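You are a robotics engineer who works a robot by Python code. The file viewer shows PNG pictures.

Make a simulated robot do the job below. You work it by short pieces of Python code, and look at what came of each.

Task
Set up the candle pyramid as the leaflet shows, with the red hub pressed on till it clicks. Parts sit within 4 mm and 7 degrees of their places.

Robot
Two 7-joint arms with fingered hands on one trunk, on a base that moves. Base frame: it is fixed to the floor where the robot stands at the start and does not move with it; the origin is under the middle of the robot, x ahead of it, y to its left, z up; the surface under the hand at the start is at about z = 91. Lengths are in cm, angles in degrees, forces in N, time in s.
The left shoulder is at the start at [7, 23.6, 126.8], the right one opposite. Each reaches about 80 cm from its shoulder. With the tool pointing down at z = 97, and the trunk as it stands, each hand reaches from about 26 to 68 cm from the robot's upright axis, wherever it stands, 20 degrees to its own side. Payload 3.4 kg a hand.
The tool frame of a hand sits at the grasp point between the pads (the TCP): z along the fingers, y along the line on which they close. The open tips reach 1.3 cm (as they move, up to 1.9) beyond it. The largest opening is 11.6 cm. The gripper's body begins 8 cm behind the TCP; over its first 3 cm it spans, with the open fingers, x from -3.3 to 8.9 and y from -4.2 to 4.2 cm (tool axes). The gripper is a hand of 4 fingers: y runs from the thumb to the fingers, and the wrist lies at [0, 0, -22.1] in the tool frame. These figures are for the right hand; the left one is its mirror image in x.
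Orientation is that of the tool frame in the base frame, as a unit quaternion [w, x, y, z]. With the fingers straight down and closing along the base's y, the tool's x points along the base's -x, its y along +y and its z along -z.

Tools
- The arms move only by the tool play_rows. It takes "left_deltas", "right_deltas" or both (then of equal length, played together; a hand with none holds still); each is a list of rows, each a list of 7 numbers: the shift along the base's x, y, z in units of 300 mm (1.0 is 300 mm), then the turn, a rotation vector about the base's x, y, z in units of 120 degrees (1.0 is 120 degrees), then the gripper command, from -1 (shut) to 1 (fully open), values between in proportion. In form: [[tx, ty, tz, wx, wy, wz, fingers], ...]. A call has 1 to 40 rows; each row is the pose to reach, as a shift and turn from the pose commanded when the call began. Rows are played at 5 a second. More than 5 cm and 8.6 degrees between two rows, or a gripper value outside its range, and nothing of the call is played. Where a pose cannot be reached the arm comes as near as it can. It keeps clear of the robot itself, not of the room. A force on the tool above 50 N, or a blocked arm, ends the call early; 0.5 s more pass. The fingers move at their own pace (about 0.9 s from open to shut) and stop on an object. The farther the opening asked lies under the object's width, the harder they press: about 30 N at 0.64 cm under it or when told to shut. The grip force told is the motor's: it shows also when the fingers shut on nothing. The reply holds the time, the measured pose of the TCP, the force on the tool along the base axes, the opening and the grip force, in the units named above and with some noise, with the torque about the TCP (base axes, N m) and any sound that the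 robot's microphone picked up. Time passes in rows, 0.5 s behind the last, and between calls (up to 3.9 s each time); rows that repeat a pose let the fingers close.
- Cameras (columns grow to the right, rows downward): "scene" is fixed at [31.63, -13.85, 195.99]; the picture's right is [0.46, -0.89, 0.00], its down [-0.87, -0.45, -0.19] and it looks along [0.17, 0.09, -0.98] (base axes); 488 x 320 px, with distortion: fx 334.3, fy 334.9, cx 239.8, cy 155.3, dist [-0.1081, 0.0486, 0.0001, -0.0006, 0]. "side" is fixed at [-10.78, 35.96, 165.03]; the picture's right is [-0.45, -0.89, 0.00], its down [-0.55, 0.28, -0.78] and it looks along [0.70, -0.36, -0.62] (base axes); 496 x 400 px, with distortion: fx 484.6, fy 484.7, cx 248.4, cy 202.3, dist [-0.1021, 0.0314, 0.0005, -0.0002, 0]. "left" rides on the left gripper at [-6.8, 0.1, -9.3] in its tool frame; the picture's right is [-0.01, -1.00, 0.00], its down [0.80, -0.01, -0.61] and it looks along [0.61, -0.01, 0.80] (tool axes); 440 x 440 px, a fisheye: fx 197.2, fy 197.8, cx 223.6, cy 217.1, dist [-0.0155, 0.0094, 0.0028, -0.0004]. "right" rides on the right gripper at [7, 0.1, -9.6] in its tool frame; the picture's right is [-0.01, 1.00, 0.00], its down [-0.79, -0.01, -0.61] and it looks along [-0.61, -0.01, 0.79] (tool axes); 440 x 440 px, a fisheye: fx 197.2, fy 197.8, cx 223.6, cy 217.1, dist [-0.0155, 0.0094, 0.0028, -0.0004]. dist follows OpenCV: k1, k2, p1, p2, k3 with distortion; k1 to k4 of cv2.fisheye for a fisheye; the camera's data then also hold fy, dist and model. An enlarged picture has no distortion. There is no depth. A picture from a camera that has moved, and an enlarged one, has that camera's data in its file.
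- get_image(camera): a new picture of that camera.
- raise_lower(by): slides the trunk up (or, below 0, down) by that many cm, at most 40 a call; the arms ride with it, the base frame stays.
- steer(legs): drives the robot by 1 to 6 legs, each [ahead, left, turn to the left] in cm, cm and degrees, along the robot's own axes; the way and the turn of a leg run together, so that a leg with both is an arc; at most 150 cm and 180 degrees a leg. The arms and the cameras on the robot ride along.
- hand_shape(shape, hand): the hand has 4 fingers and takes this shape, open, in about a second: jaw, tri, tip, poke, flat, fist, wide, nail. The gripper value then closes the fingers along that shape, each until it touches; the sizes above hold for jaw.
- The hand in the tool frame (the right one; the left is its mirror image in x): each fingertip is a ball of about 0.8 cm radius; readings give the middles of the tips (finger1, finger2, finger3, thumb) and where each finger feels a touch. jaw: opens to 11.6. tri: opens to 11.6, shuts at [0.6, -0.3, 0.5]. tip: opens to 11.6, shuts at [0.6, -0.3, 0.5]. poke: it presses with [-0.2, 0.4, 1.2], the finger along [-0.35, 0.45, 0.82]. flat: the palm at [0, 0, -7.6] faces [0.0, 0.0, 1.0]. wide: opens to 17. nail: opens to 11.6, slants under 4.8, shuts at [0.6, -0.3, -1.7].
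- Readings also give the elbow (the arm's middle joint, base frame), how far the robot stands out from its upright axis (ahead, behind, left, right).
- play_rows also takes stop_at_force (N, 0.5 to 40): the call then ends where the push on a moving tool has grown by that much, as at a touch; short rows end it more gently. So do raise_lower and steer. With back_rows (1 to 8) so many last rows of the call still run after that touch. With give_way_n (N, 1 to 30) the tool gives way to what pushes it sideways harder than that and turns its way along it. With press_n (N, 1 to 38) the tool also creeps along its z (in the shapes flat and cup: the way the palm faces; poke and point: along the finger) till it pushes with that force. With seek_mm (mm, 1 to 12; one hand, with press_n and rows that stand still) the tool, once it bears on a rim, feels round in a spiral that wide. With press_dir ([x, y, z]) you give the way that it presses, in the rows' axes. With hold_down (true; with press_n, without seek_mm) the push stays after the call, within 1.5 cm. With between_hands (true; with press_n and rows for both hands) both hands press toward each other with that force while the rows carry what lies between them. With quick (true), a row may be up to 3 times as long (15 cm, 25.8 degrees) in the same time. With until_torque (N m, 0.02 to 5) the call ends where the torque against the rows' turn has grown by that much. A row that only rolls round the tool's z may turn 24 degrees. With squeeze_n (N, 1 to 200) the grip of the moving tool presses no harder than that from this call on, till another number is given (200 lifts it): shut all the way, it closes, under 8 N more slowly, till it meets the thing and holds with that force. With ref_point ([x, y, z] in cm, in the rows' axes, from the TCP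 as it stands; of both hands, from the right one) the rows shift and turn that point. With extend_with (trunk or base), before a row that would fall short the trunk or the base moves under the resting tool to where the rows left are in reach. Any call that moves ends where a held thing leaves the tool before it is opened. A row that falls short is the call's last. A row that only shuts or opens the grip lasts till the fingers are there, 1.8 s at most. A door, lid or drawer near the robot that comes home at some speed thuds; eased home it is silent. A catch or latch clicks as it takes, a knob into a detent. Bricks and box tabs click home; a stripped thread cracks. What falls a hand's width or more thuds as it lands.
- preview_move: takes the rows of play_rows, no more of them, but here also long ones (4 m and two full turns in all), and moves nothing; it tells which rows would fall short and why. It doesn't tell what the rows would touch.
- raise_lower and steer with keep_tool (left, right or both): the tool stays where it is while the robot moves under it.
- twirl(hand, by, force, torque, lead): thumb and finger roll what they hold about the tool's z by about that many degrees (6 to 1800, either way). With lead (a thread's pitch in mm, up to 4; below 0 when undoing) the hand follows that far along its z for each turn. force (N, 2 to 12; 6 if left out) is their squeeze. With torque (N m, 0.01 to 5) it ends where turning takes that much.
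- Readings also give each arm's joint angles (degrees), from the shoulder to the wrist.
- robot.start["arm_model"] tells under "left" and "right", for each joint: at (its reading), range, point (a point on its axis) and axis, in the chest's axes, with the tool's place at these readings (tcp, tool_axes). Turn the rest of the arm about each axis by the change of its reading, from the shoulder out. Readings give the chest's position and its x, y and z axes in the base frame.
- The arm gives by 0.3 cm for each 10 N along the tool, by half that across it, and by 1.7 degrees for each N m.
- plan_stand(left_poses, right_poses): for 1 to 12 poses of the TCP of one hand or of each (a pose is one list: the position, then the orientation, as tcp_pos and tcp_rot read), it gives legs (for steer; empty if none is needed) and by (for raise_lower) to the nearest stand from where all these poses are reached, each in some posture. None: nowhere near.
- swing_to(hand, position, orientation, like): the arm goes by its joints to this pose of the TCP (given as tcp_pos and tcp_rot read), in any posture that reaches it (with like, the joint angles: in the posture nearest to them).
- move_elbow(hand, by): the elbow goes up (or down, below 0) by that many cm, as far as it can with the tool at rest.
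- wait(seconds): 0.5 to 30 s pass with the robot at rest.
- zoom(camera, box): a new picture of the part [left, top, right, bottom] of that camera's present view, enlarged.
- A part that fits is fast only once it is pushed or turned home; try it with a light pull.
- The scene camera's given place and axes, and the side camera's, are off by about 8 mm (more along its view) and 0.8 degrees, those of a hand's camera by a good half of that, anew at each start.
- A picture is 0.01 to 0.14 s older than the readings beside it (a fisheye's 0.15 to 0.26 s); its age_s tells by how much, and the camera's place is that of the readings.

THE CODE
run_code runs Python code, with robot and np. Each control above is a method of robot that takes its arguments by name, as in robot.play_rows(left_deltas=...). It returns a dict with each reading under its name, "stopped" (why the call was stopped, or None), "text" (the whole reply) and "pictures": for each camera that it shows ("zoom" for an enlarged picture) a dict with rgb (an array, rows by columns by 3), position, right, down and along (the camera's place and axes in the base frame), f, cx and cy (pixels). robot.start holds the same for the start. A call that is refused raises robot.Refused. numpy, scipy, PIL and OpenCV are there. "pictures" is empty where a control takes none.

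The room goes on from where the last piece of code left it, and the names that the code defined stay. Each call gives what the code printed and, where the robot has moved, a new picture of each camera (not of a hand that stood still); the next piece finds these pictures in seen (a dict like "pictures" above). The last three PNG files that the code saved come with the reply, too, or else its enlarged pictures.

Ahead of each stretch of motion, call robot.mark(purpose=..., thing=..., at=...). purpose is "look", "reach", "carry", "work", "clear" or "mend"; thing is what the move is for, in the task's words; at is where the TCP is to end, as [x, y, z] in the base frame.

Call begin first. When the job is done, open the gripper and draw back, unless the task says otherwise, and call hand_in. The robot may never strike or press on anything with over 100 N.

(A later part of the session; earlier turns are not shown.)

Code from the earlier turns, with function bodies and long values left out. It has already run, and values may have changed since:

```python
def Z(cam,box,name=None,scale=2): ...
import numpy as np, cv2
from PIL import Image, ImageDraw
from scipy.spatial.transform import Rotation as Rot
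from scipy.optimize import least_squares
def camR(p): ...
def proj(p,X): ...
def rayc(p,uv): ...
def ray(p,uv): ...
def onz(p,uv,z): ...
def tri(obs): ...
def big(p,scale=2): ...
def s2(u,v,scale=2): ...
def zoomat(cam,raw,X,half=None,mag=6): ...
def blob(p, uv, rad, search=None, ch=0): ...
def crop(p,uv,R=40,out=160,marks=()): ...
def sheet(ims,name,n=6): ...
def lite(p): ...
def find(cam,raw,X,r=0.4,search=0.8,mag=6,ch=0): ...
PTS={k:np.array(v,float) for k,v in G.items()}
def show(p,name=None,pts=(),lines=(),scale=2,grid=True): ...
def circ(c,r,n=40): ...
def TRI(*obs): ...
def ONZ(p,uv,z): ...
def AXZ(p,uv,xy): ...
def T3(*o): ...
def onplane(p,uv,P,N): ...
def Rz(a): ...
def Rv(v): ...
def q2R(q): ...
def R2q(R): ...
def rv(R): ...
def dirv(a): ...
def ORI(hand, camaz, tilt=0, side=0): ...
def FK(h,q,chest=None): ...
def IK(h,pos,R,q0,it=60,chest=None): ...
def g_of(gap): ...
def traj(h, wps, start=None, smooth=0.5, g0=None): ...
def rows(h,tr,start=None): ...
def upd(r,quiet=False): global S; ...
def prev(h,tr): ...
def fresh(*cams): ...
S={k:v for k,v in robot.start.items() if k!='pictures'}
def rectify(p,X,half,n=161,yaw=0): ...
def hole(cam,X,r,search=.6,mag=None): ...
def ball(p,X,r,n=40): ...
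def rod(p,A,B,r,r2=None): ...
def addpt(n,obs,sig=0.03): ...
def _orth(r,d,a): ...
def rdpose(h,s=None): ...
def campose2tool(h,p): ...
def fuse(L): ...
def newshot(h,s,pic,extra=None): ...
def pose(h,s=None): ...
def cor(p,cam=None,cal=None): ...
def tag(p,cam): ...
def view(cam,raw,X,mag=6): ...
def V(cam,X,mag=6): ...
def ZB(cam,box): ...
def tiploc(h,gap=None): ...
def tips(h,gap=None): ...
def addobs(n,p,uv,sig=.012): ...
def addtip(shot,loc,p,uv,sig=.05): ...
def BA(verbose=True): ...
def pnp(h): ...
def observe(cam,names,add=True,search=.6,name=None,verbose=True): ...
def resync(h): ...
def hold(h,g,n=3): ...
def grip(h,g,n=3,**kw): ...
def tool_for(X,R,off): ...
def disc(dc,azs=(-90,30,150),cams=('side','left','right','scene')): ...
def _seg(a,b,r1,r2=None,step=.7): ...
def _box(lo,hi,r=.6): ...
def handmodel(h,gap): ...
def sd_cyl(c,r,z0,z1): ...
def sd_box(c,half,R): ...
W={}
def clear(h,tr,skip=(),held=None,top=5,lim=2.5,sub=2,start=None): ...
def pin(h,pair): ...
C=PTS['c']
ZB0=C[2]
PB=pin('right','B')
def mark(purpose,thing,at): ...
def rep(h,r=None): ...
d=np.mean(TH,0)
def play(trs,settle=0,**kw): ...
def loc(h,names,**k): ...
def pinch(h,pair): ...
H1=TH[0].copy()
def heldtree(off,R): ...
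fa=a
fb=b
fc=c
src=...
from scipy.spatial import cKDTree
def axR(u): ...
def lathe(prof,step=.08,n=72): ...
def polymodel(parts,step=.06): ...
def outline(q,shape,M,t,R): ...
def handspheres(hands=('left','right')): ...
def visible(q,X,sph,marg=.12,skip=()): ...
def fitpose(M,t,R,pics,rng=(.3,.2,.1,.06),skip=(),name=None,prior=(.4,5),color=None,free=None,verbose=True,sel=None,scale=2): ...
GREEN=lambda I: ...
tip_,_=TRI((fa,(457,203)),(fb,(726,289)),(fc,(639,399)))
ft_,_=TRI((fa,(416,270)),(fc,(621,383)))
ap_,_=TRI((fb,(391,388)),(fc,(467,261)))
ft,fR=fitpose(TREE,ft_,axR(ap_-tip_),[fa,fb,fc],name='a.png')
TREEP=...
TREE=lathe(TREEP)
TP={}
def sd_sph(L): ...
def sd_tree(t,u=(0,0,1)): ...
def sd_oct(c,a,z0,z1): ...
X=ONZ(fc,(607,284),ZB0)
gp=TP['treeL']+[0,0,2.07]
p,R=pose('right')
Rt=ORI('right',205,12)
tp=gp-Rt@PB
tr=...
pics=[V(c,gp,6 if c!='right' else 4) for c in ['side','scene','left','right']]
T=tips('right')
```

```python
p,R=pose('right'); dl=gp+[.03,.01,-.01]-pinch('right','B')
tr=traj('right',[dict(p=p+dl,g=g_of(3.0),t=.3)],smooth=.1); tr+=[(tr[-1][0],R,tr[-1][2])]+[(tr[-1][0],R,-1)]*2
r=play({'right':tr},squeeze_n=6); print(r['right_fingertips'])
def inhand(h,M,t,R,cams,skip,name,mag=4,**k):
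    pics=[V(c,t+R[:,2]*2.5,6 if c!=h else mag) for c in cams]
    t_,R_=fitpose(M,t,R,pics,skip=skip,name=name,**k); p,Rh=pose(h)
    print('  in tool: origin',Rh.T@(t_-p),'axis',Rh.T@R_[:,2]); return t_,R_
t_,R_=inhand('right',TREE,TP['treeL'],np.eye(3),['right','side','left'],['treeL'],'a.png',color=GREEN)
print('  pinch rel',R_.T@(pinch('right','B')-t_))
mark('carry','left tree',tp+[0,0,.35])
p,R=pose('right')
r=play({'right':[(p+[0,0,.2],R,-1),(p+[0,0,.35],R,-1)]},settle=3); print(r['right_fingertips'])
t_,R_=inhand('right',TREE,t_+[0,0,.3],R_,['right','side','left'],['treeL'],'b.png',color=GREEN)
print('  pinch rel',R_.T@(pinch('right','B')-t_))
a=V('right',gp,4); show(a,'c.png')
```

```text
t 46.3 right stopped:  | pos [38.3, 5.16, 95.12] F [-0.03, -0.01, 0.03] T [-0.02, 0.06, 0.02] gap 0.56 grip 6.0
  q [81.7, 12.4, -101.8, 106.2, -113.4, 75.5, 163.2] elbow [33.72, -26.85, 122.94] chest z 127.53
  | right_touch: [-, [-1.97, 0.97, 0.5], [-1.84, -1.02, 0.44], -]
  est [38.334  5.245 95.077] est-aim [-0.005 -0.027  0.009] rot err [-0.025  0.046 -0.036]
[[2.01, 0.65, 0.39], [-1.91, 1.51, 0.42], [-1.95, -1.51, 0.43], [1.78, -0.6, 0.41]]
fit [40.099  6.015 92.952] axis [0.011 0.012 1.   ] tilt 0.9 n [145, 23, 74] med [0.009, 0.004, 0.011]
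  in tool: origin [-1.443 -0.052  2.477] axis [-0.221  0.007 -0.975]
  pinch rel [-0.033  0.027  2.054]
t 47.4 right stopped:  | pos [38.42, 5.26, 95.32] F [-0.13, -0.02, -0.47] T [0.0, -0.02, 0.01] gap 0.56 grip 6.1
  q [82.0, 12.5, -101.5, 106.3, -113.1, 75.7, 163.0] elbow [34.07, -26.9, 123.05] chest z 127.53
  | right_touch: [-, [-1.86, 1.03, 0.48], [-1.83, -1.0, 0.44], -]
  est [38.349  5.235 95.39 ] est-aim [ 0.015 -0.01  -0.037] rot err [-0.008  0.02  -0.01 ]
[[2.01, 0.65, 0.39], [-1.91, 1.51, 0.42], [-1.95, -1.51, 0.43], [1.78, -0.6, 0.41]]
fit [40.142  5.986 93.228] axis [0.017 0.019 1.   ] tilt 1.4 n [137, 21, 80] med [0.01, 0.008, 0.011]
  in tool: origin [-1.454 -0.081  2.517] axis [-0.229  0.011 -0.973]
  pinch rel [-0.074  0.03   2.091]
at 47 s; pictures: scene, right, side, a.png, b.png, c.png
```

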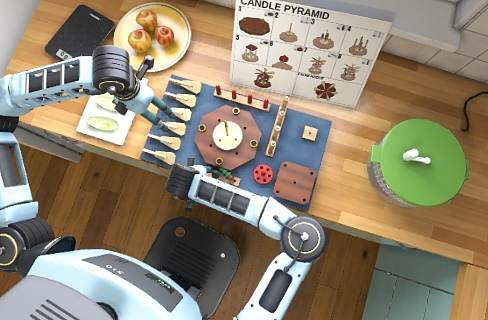

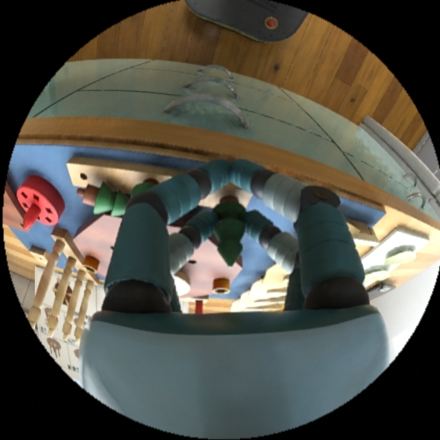

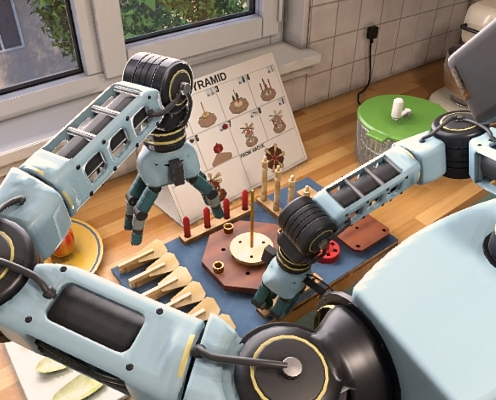

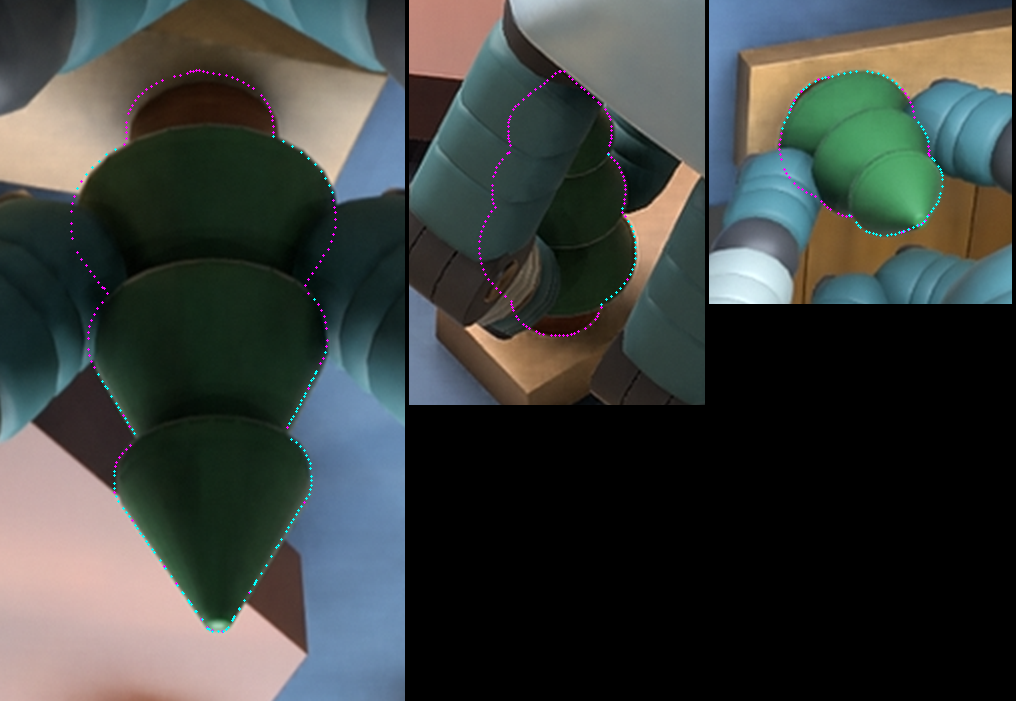

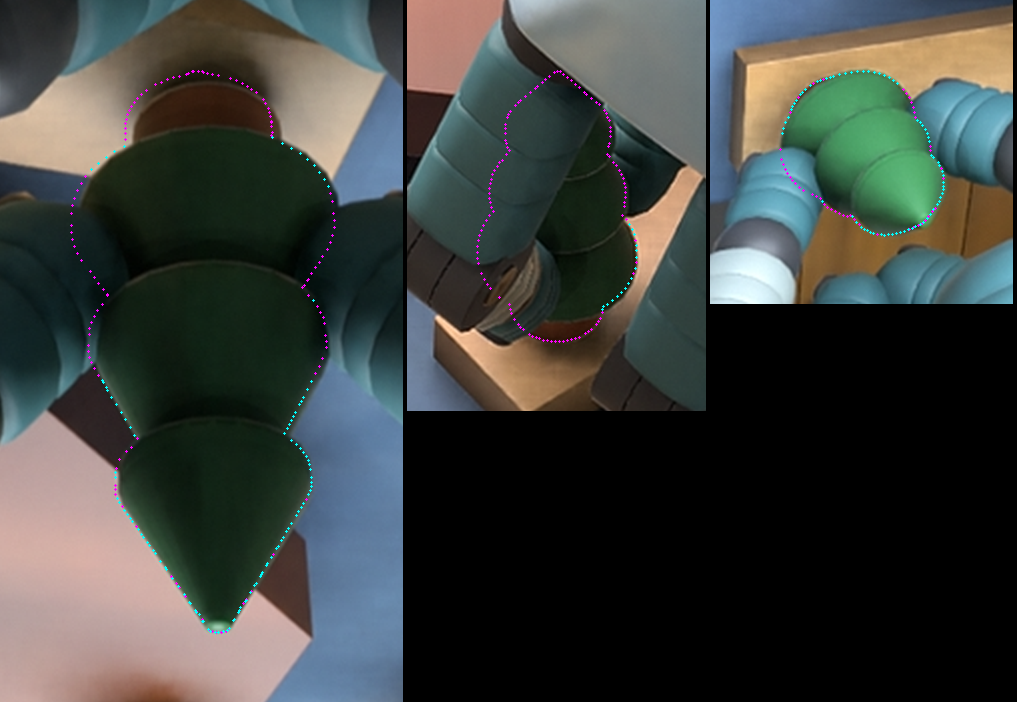

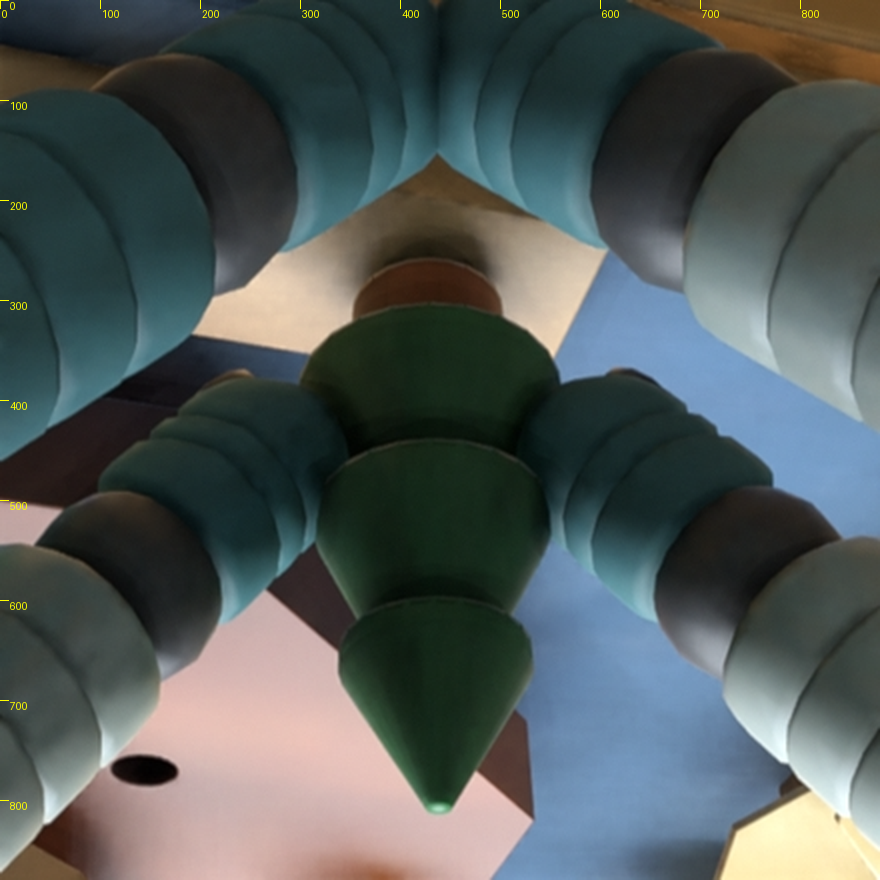

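```python
fresh('right'); a1=ZB('right',[195,175,270,275])
r=upd(robot.wait(seconds=2)); rep('right'); fresh(); a2=ZB('right',[195,175,270,275])
Image.fromarray(np.hstack([a1['rgb'],a2['rgb'],np.clip(np.abs(a1['rgb'].astype(int)-a2['rgb'])*4,0,255).astype(np.uint8)])).save('a.png')
```

```text
t 49.4 right stopped:  | pos [38.42, 5.26, 95.32] F [-0.15, 0.19, -0.16] T [0.03, 0.03, 0.02] gap 0.56 grip 6.2
  q [82.0, 12.5, -101.6, 106.3, -113.1, 75.7, 163.0] elbow [34.07, -26.9, 123.05] chest z 127.53
  | right_touch: [-, [-1.97, 0.99, 0.54], [-1.89, -1.03, 0.57], -]
at 49 s; pictures: scene, side, a.png
```

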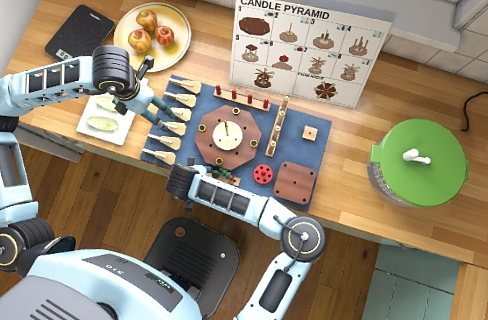

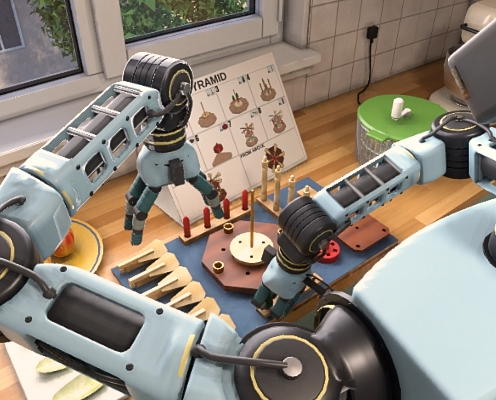

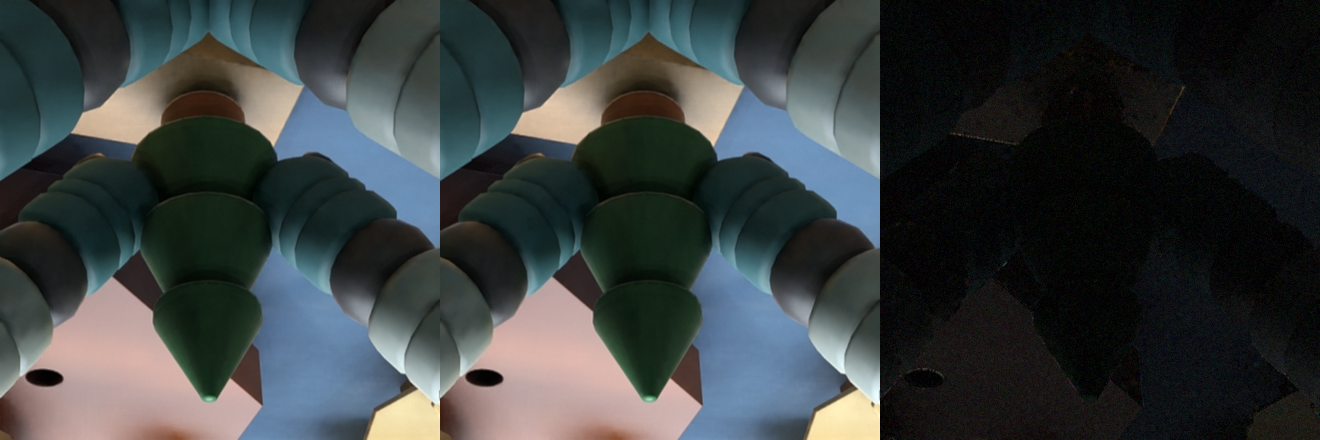

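```python
p,R=pose('right'); foot_off=np.array([-1.44,0,2.48]); del W['treeL']
R2=Rz(50)@R
tp=H1+[0,0,1.15]-R2@foot_off
tr=traj('right',[dict(p=p+[0,0,1.5],v=4),dict(p=p+[0.5,0,7.3],v=10),dict(p=[48,-2.5,102.3],R=Rz(38)@R,v=10),dict(p=tp+[0,0,1.8],R=R2,v=9),dict(p=tp,v=3)],smooth=.5)
clear('right',tr,held=heldtree(foot_off,R),top=8); prev('right',tr)
clear('right',[(tp-[0,0,1.15],R2,g_of(3.2))],start=(tp-[0,0,1.15],R2))
```

```text
clearance (20 rows): held/track -0.4@0, held/disc 0.4@19, held/mat 0.4@0, B/treeM 1.1@0, held/spindle 1.3@17, block/spindle 1.4@17, B/spindle 1.5@16, B/track 1.6@0
20 rows; every row is in reach
clearance (1 rows): A/cup280 0.6@0, B/disc 1.2@0, block/spindle 1.4@0, A/disc 1.6@0, B/spindle 2.0@0
at 49 s; pictures: scene, side
```

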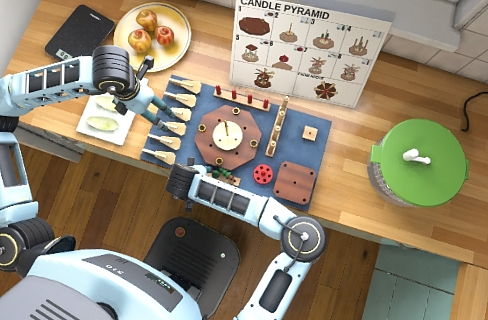

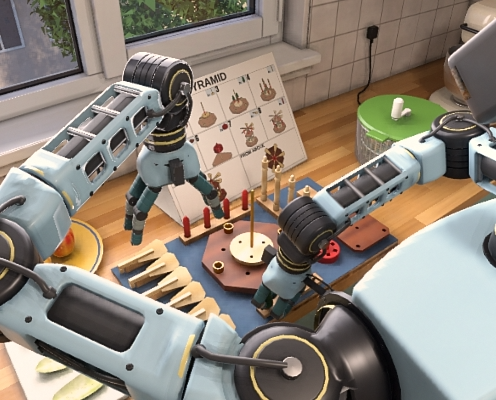

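```python
mark('carry','left tree',tp-[0,0,1.15])
r=play({'right':tr},settle=2)
loc('right',['nl','nr','fl','fr','pnl','pfl','pc'])
observe('left',['nl','fl'],add=False)
p,R=pose('right')
t_,R_=inhand('right',TREE,p+R@foot_off,np.eye(3),['right','side','left','scene'],['disc'],'a.png')
print('peg tip - hole',t_-R_[:,2]*.62-H1)
h=hole('side',H1,.335); print(h and (h['X'],h['ok']))
b=V('side',t_+[0,0,1],6); show(b,'b.png',pts=[H1,t_-R_[:,2]*.62])
```

```text
t 53.9 right stopped:  | pos [52.74, -2.28, 99.26] F [-0.2, 0.37, -0.27] T [-0.01, 0.0, 0.01] gap 0.56 grip 6.0
  q [82.9, 22.2, -91.7, 80.8, -92.2, 72.8, 73.5] elbow [33.17, -31.28, 124.14] chest z 127.53
  | right_touch: [-, [-1.86, 0.96, 0.44], [-1.94, -0.98, 0.4], -]
  est [52.765 -2.227 99.262] est-aim [-0.017 -0.002  0.01 ] rot err [ 0.301  0.177 -0.251]
pnp right 1 [-0.051 -0.024 -0.011 -0.011  0.018  0.006] max res 0.2
  located [52.714 -2.252 99.251] -aim [-0.069 -0.026 -0.001] [ 0.29   0.195 -0.245]
  nl left [0.018 0.032] [0.866 0.887]
  fl left [0.004 0.029] [0.877 0.892]
fit [53.242 -0.291 97.119] axis [ 0.005 -0.009  1.   ] tilt 0.6 n [203, 103, 42] med [0.01, 0.009, 0.023]
  in tool: origin [-1.536 -0.008  2.512] axis [-0.203 -0.002 -0.979]
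peg tip - hole [-0.037  0.083  0.526]
(array([53.538, -0.547, 95.972]), np.False_)
at 54 s; pictures: scene, right, side, a.png, b.png
```

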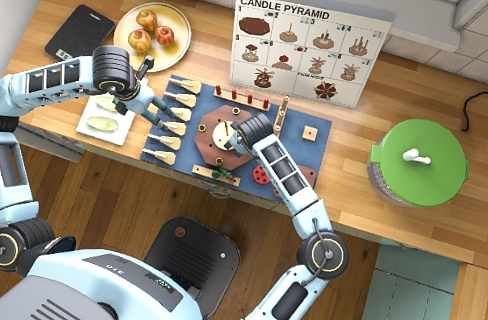

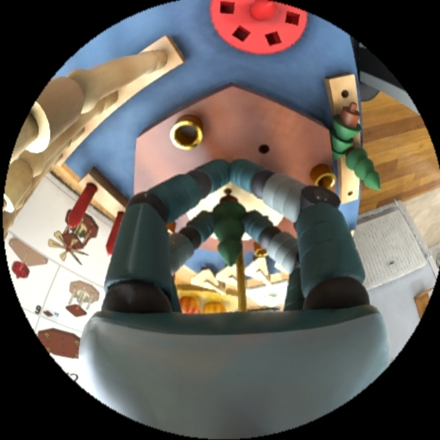

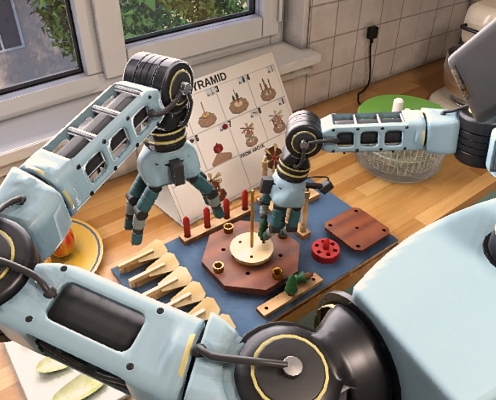

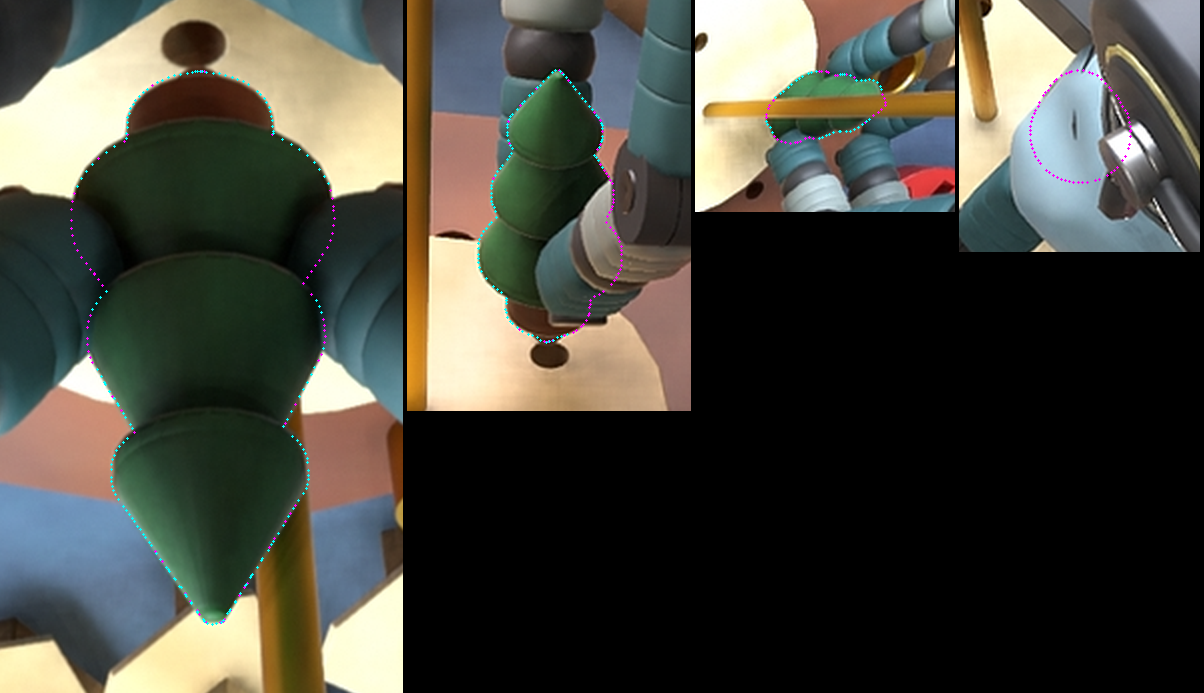

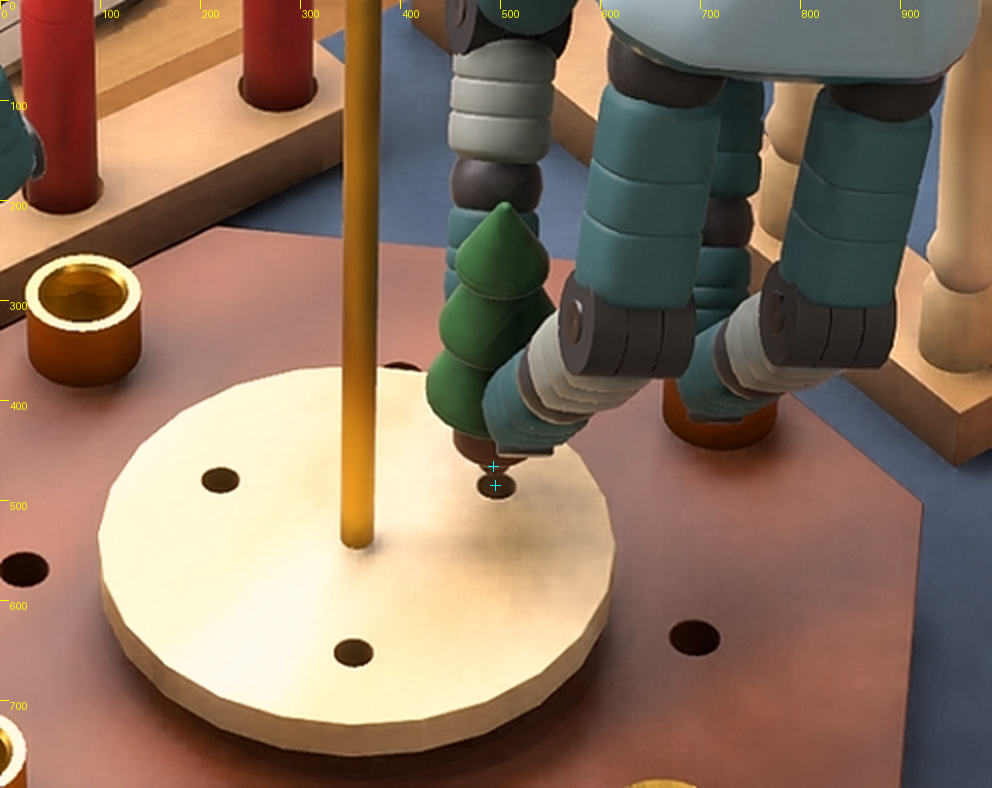

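```python
p,R=pose('right'); e=t_-R_[:,2]*.62-H1; dl=-e*[1,1,0]; dz=H1[2]-t_[2]
tr=traj('right',[dict(p=p+dl+[0,0,-.25],t=.2),dict(p=p+dl+[0,0,dz-.02],v=1.3)],smooth=.2)
r=play({'right':tr},stop_at_force=2.5,settle=1)
loc('right',['nl','nr','fl','fr','pnl','pfl','pc'])
p,R=pose('right')
t_,R_=inhand('right',TREE,t_+dl+[0,0,dz],np.eye(3),['right','side','left'],['disc'],'a.png')
print('foot - hole',t_-H1)
b=V('side',C+[0,0,8],4); show(b,'b.png',pts=[H1],lines=rod(b,d,d+[0,0,14.4],.3))
```

```text
t 55.5 right stopped:  | pos [52.8, -2.45, 98.07] F [0.1, 0.5, -0.5] T [0.03, -0.01, -0.02] gap 0.56 grip 6.2
  q [81.9, 22.1, -92.3, 80.1, -92.9, 71.7, 73.0] elbow [33.02, -30.96, 124.0] chest z 127.53
  | right_touch: [-, [-1.86, 0.95, 0.39], [-1.95, -1.06, 0.38], -]
  est [52.776 -2.344 98.102] est-aim [ 0.025 -0.01   0.018] rot err [ 0.054  0.002 -0.009]
pnp right 1 [ 0.043  0.025  0.012  0.01  -0.012 -0.008] max res 0.4
  located [52.819 -2.319 98.115] -aim [0.069 0.015 0.03 ] [ 0.064 -0.01  -0.017]
fit [53.348 -0.353 95.996] axis [ 0.006 -0.013  1.   ] tilt 0.8 n [193, 101, 37] med [0.008, 0.01, 0.022]
  in tool: origin [-1.542 -0.007  2.501] axis [-0.2   -0.003 -0.98 ]
foot - hole [0.072 0.015 0.024]
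at 56 s; pictures: scene, right, side, a.png, b.png
```

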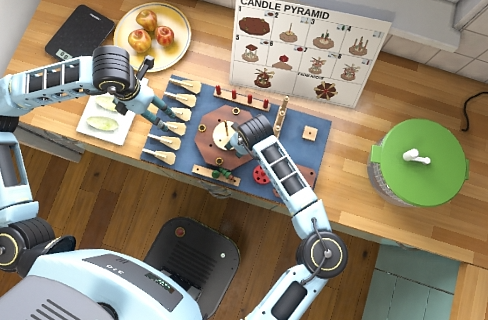

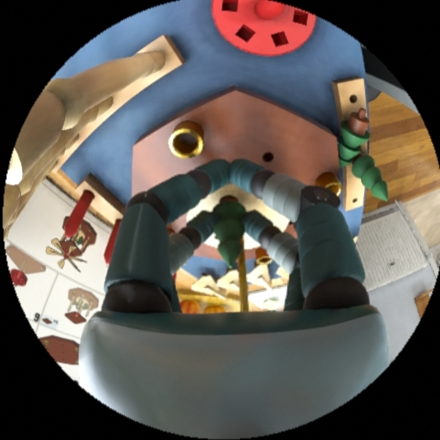

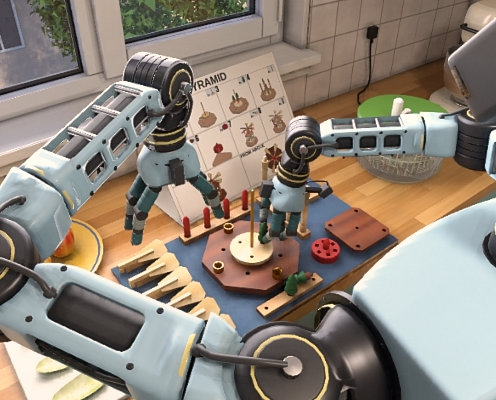

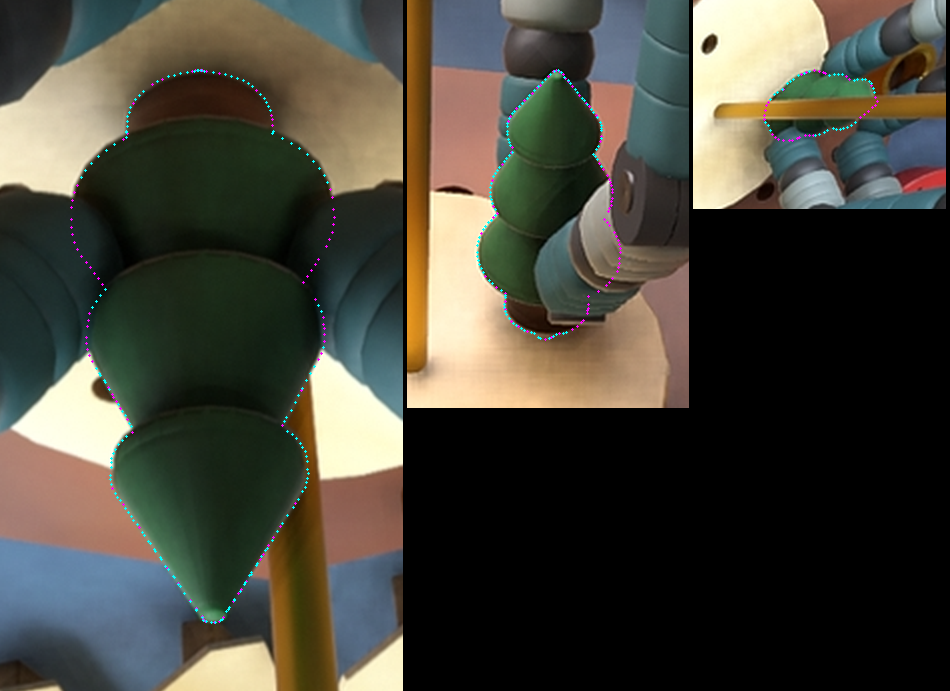

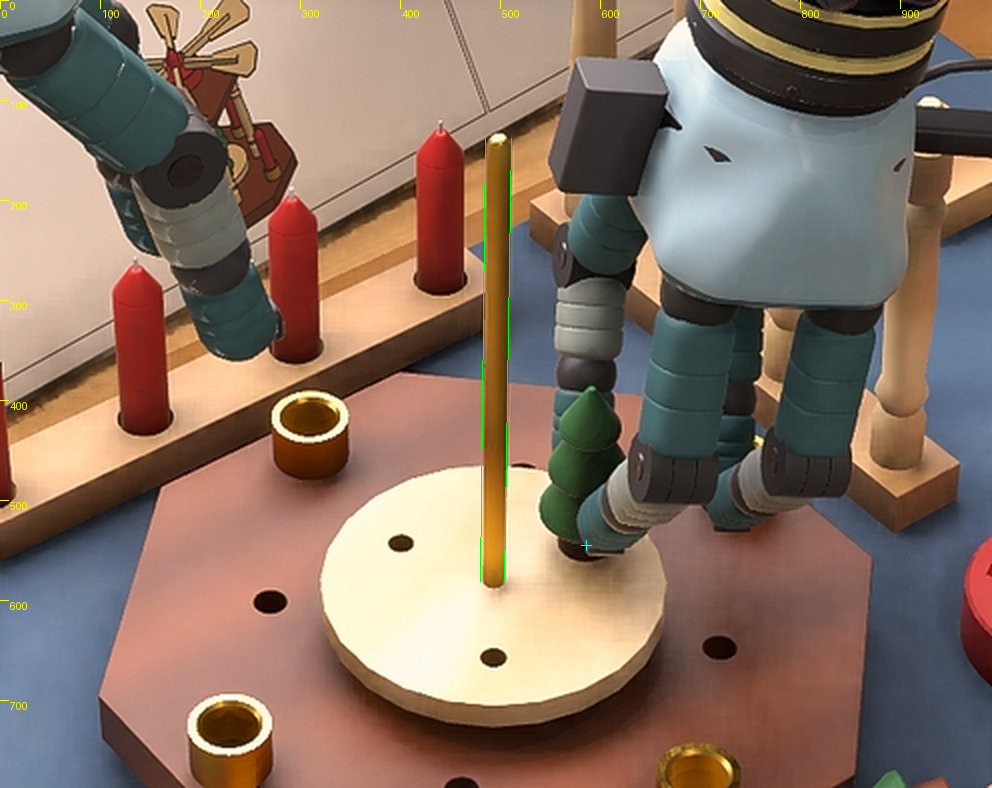

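```python
W['T270']=sd_tree(H1)
p,R=pose('right')
pics=[V(c,ft+fR[:,2]*2,6) for c in ['side','scene','left','right']]
ft,fR=fitpose(TREE,ft,fR,pics,skip=['fallen'],name='a.png')
fu=fR[:,2]; az=np.degrees(np.arctan2(-fu[1],-fu[0]))%360; print(az)
Rf=ORI('right',az,-12); gp=ft+fu*.36; tpf=gp-Rf@PB
tr1=hold('right',g_of(3.3),2)+traj('right',[dict(p=p+dirv(255)*1.2+[0,0,4.6],v=9)],g0=g_of(3.3),smooth=.3)
clear('right',tr1)
st=tr1[-1][:2]
tr2=traj('right',[dict(p=[47,-5.5,104],R=ORI('right',256,3),v=12),dict(p=tpf+[0,0,5.5],R=Rf,g=g_of(2.3),v=12,w=25),dict(p=tpf+[0,0,.6],v=5)],start=st,g0=g_of(3.3))
clear('right',tr2,start=st,top=8); clear('right',[(tpf,Rf,g_of(2.1))],start=(tpf,Rf))
Rup=axR(fu).T@Rf; Rh=Rz(-15)@Rup; foot_t=Rf.T@(ft-tpf); HO=np.array([41,1,109.]); tph=HO-Rh@foot_t
tr3=traj('right',[dict(p=tpf+[0,0,4],v=5),dict(p=tpf+[-1,1,9],R=Rv(rv(Rh@Rf.T)*.25)@Rf),dict(p=tph,R=Rh)],start=(tpf,Rf),g0=-1)
clear('right',tr3,start=(tpf,Rf),skip=['fallen']); prev('right',tr1+tr2+tr3)
print(tph,Rh)
q=S['right_joint angles']
for i,(a_,B_,g_) in enumerate(tr1+tr2+tr3):
    q,e=IK('right',a_,B_,q)
    if i%6==0: print(i,q.round(0),round(e,2),FK('right',q)[2][3])
```

```text
fit [42.349 -4.88  94.411] axis [ 0.198  0.97  -0.138] tilt 97.9 n [139, 129, 112, 254] med [0.009, 0.012, 0.013, 0.008]
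258.4634235099591
clearance (7 rows): B/T270 -0.3@0, A/cup280 0.6@0, B/disc 1.2@0, A/disc 1.5@0, block/spindle 1.6@0
clearance (14 rows): B/fallen 0.2@13, B/base 0.8@13, B/track 1.2@13, A/P1 1.9@1, B/T270 2.0@1, B/mat 2.0@13, B/treeM 2.2@13, A/track 2.3@13
clearance (1 rows): B/fallen 0.0@0, B/base 0.6@0, B/track 0.6@0, B/mat 1.4@0, A/track 1.8@0
clearance (20 rows): B/track 0.7@0, B/base 1.0@0, B/mat 1.5@0, A/track 1.6@0, B/treeM 2.1@0
40 rows; every row is in reach
[ 40.731   0.462 107.518] [[-0.032 -0.895  0.446]
 [-0.063  0.447  0.892]
 [-0.997  0.    -0.071]]
0 [ 82.  21. -92.  79. -93.  72.  72.] 0.01 [ 33.274 -30.858 123.613]
6 [ 86.  25. -90.  83. -90.  76.  73.] 0.0 [ 33.045 -32.346 125.654]
12 [ 91.  23. -97.  97. -91.  89.  86.] 0.0 [ 33.275 -31.853 127.594]
18 [  86.   19. -102.   96.  -95.   89.   89.] 0.01 [ 33.72  -29.892 125.305]
24 [  88.   19. -102.   96.  -93.   90.   89.] 0.0 [ 33.74  -30.037 126.09 ]
30 [  84.   45.  -88.  123. -100.   69.   94.] 0.0 [ 28.159 -41.065 125.342]
36 [  59.   64.  -83.  133. -129.   19.  103.] 0.0 [ 19.743 -46.84  120.196]
at 56 s; pictures: scene, side, a.png
```

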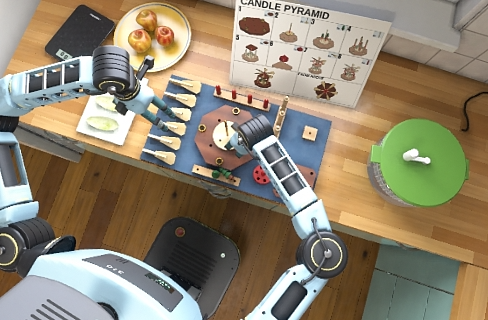

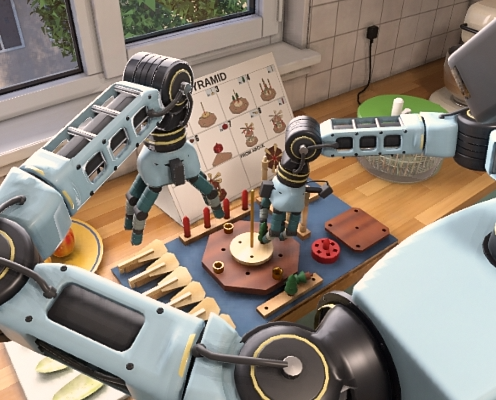

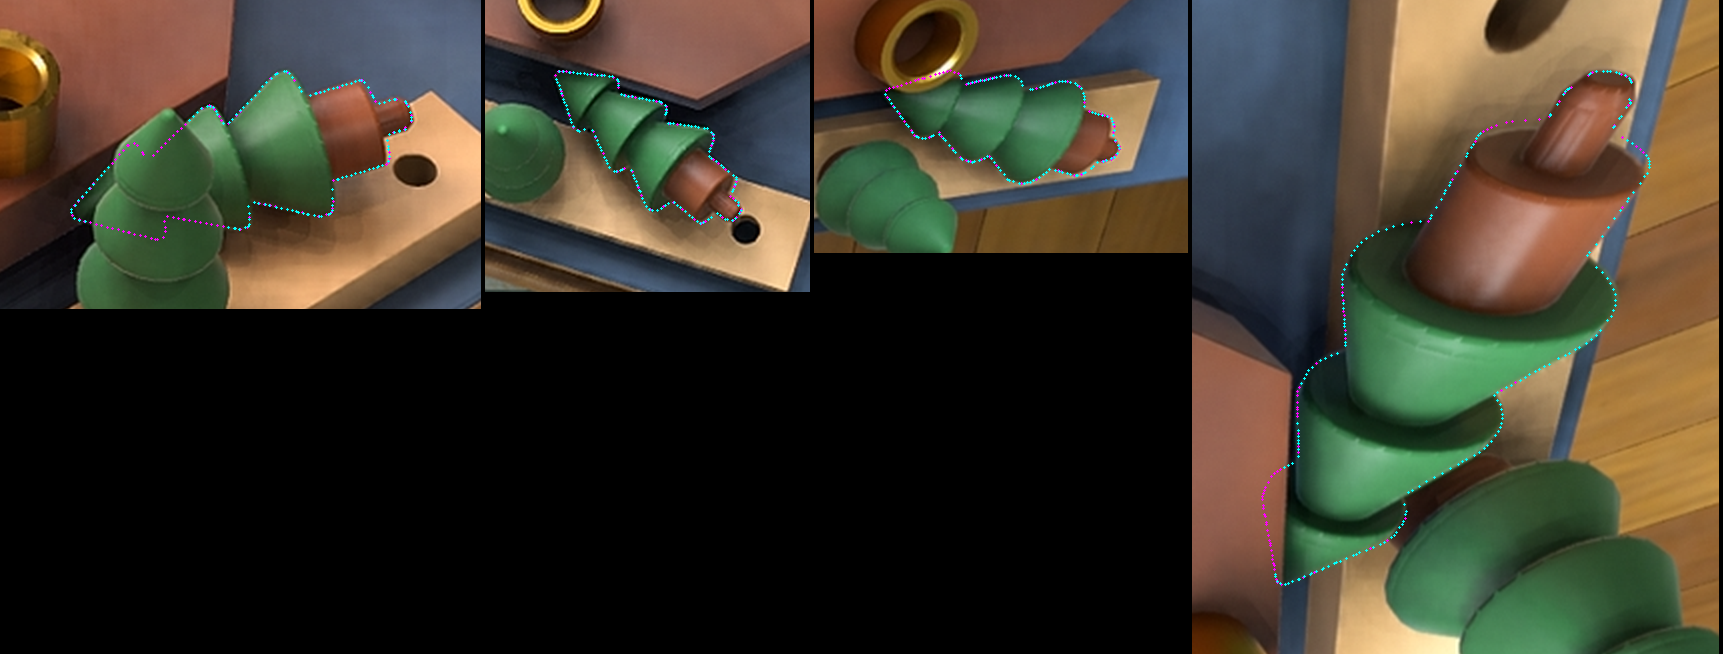

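```python
gp=ft+fu*.38; tpf=gp-Rf@PB
mark('clear','left tree',tr1[-1][0])
r=play({'right':tr1})
mark('mend','fallen tree',tpf)
tr2=traj('right',[dict(p=[47,-5.5,104],R=ORI('right',256,3),v=12),dict(p=tpf+[0,0,5.5],R=Rf,g=g_of(2.5),v=12,w=25),dict(p=tpf+[0,0,.9],v=5)])
clear('right',tr2)
r=play({'right':tr2},settle=2)
loc('right',['nl','nr','fl','fr','pnl','pfl','pc','pnr'])
print('pinch-gp',pinch('right','B')-gp)
t_,R_=inhand('right',TREE,ft,fR,['right','side','left'],['fallen'],'a.png')
T=tips('right'); b=V('right',gp,4); show(b,'b.png',pts=[gp],lines=[ball(b,X,.8) for X in T])
b=V('side',C+[0,0,8],4); show(b,'c.png',pts=[H1],lines=rod(b,d,d+[0,0,14.4],.3))
```

```text
t 58.1 right stopped:  | pos [52.7, -3.55, 102.8] F [-0.2, 0.2, -0.5] T [0.02, -0.03, -0.01] gap 3.33 grip 0.1
  q [85.8, 25.0, -89.7, 83.8, -90.0, 76.5, 73.1] elbow [32.95, -32.38, 125.75] chest z 127.53
  est [ 52.588  -3.482 102.742] est-aim [ 0.079 -0.004  0.028] rot err [-0.014 -0.019  0.274]
clearance (13 rows): B/fallen 0.4@12, B/base 0.9@12, B/track 1.5@12, A/P1 1.9@1, B/T270 2.0@1
t 61.3 right stopped:  | pos [42.03, -6.33, 96.15] F [-0.07, -0.09, 0.04] T [0.0, 0.01, 0.0] gap 2.33 grip 0.0
  q [86.6, 19.3, -102.8, 96.4, -95.2, 88.7, 89.7] elbow [33.68, -29.76, 125.39] chest z 127.49
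  est [42.048 -6.233 96.16 ] est-aim [-0.028 -0.015  0.051] rot err [-0.188  0.011 -0.035]
pnp right 4 [-0.13  -0.017  0.029 -0.024 -0.013 -0.028] max res 0.3
  located [41.918 -6.25  96.189] -aim [-0.159 -0.033  0.08 ] [-0.212 -0.001 -0.063]
pinch-gp [-0.157 -0.036  0.974]
fit [42.354 -4.879 94.4  ] axis [ 0.197  0.971 -0.133] tilt 97.7 n [209, 103, 115] med [0.008, 0.008, 0.013]
  in tool: origin [-1.777 -0.151  1.447] axis [-0.997  0.002 -0.079]
at 61 s; pictures: scene, right, side, a.png, b.png, c.png
```

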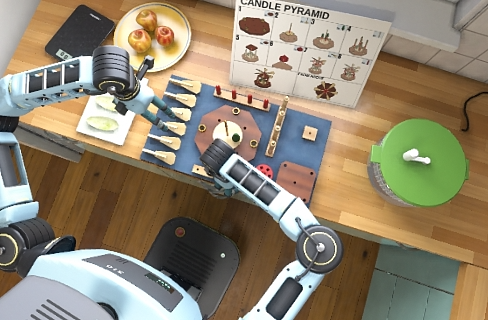

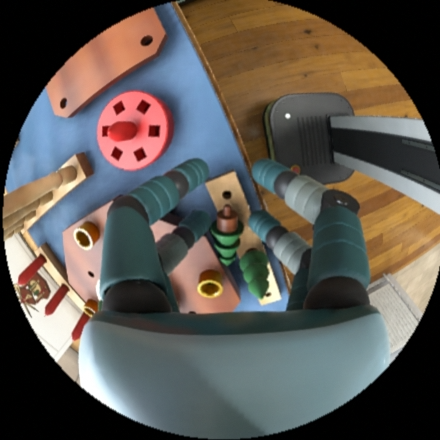

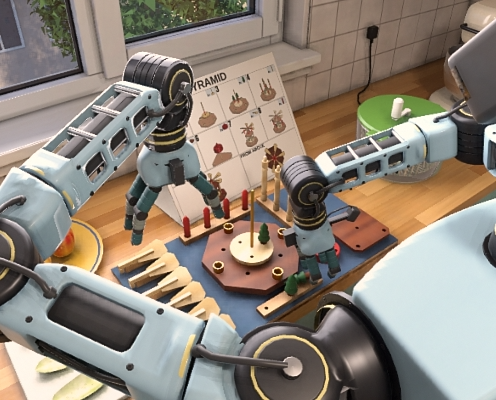

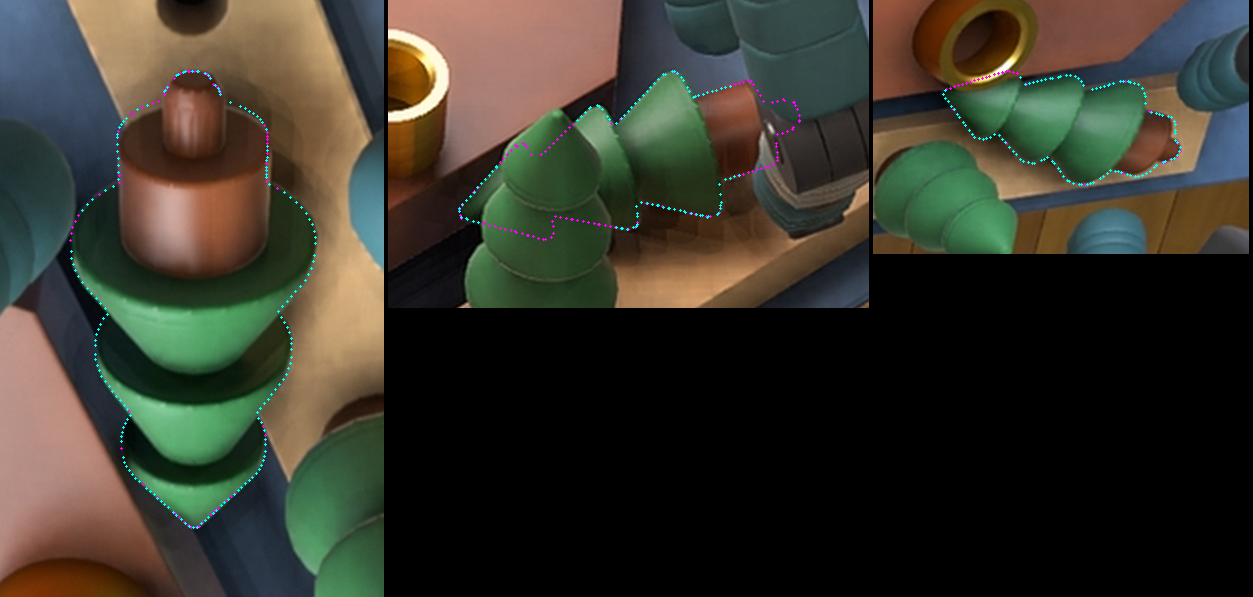

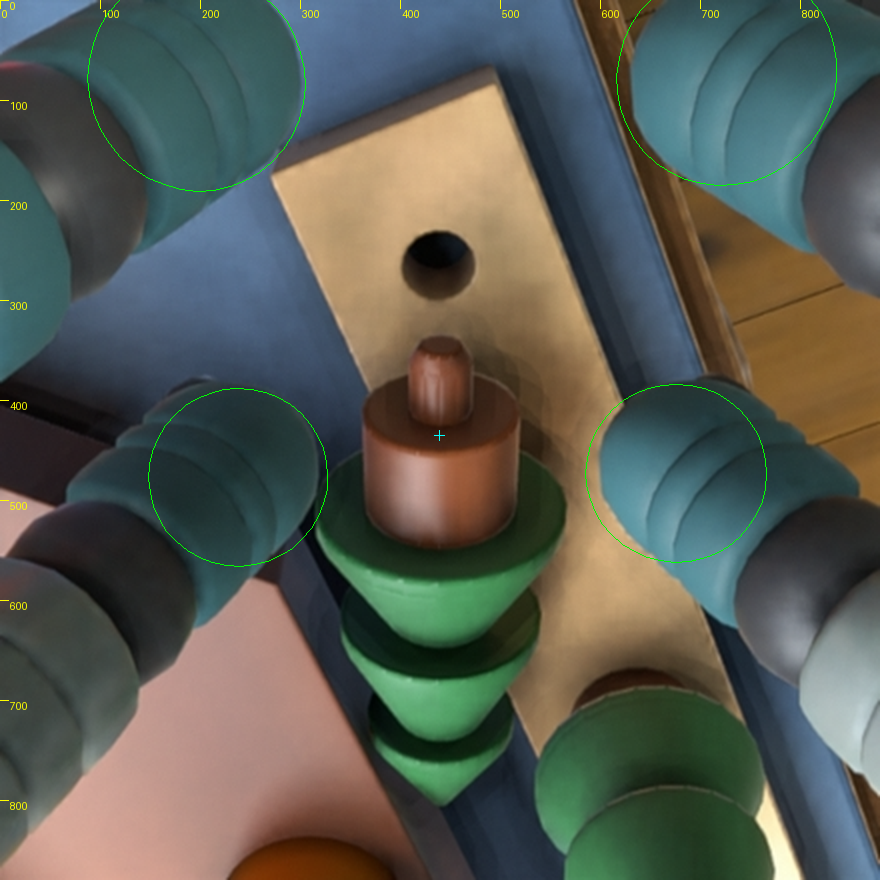

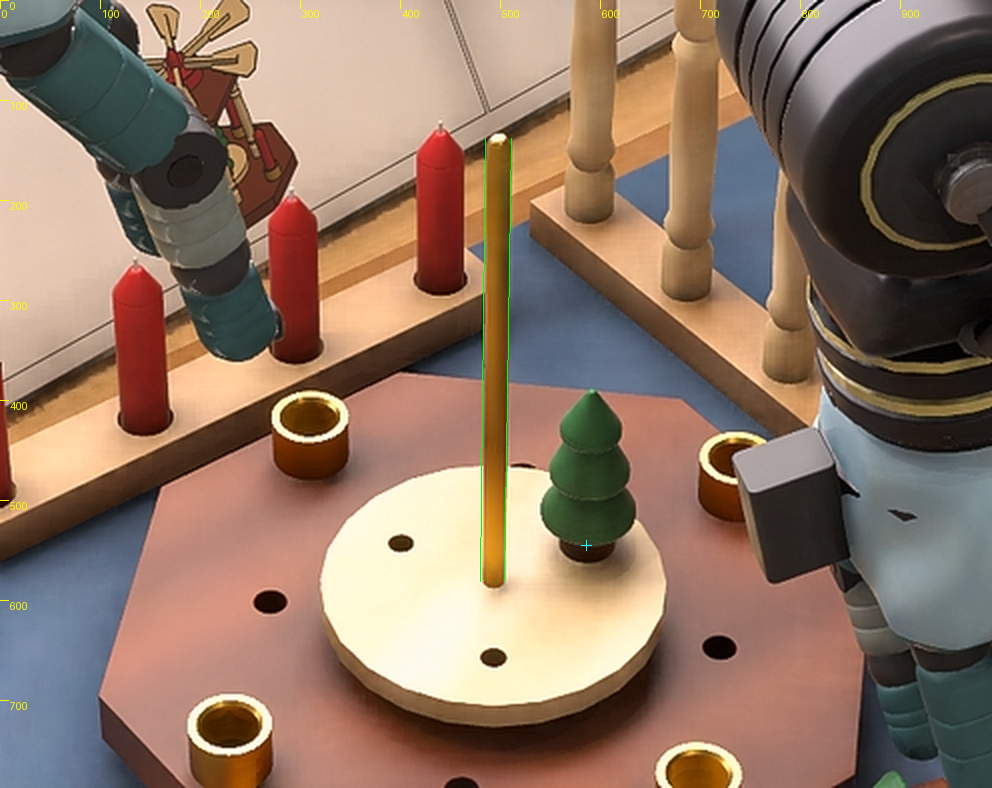

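```python
p,R=pose('right'); gp=t_+R_[:,2]*.42; dl=gp-pinch('right','B')
tr=traj('right',[dict(p=p+dl,g=g_of(2.2),t=.5)],smooth=.2); tr+=[(tr[-1][0],R,tr[-1][2])]+[(tr[-1][0],R,-1)]*2
r=play({'right':tr},squeeze_n=7); print(r['right_fingertips'])
loc('right',['nl','nr','fl','fr','pnl','pfl','pc','pnr'])
t_,R_=inhand('right',TREE,t_,R_,['right','side','left'],['fallen'],'a.png')
print('  pinch rel',R_.T@(pinch('right','B')-t_))
b=V('right',gp,4); show(b,'b.png')
```

```text
t 64.0 right stopped:  | pos [42.25, -6.25, 95.03] F [0.09, 0.01, 0.17] T [-0.01, 0.0, 0.01] gap 0.05 grip 6.5
  q [85.5, 18.6, -103.5, 95.0, -96.0, 87.7, 89.3] elbow [33.6, -29.76, 124.67] chest z 127.49
  | right_touch: [-, [-1.89, 0.8, 0.48], [-1.9, -0.6, 0.4], -]
  est [42.137 -6.184 95.178] est-aim [ 0.05  -0.011 -0.023] rot err [-0.006  0.024  0.024]
[[1.82, 0.83, 0.43], [-1.9, 1.38, 0.43], [-1.92, -1.17, 0.44], [1.88, -0.33, 0.41]]
pnp right 4 [-0.002  0.023 -0.046  0.058  0.036 -0.017] max res 0.4
  located [42.135 -6.161 95.132] -aim [ 0.048  0.012 -0.069] [0.052 0.06  0.007]
fit [42.304 -4.845 94.475] axis [ 0.195  0.968 -0.155] tilt 98.9 n [154, 79, 99] med [0.007, 0.006, 0.013]
  in tool: origin [-1.432  0.098  0.363] axis [-0.998  0.003 -0.057]
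  pinch rel [0.126 0.108 0.441]
at 64 s; pictures: scene, right, side, a.png, b.png
```

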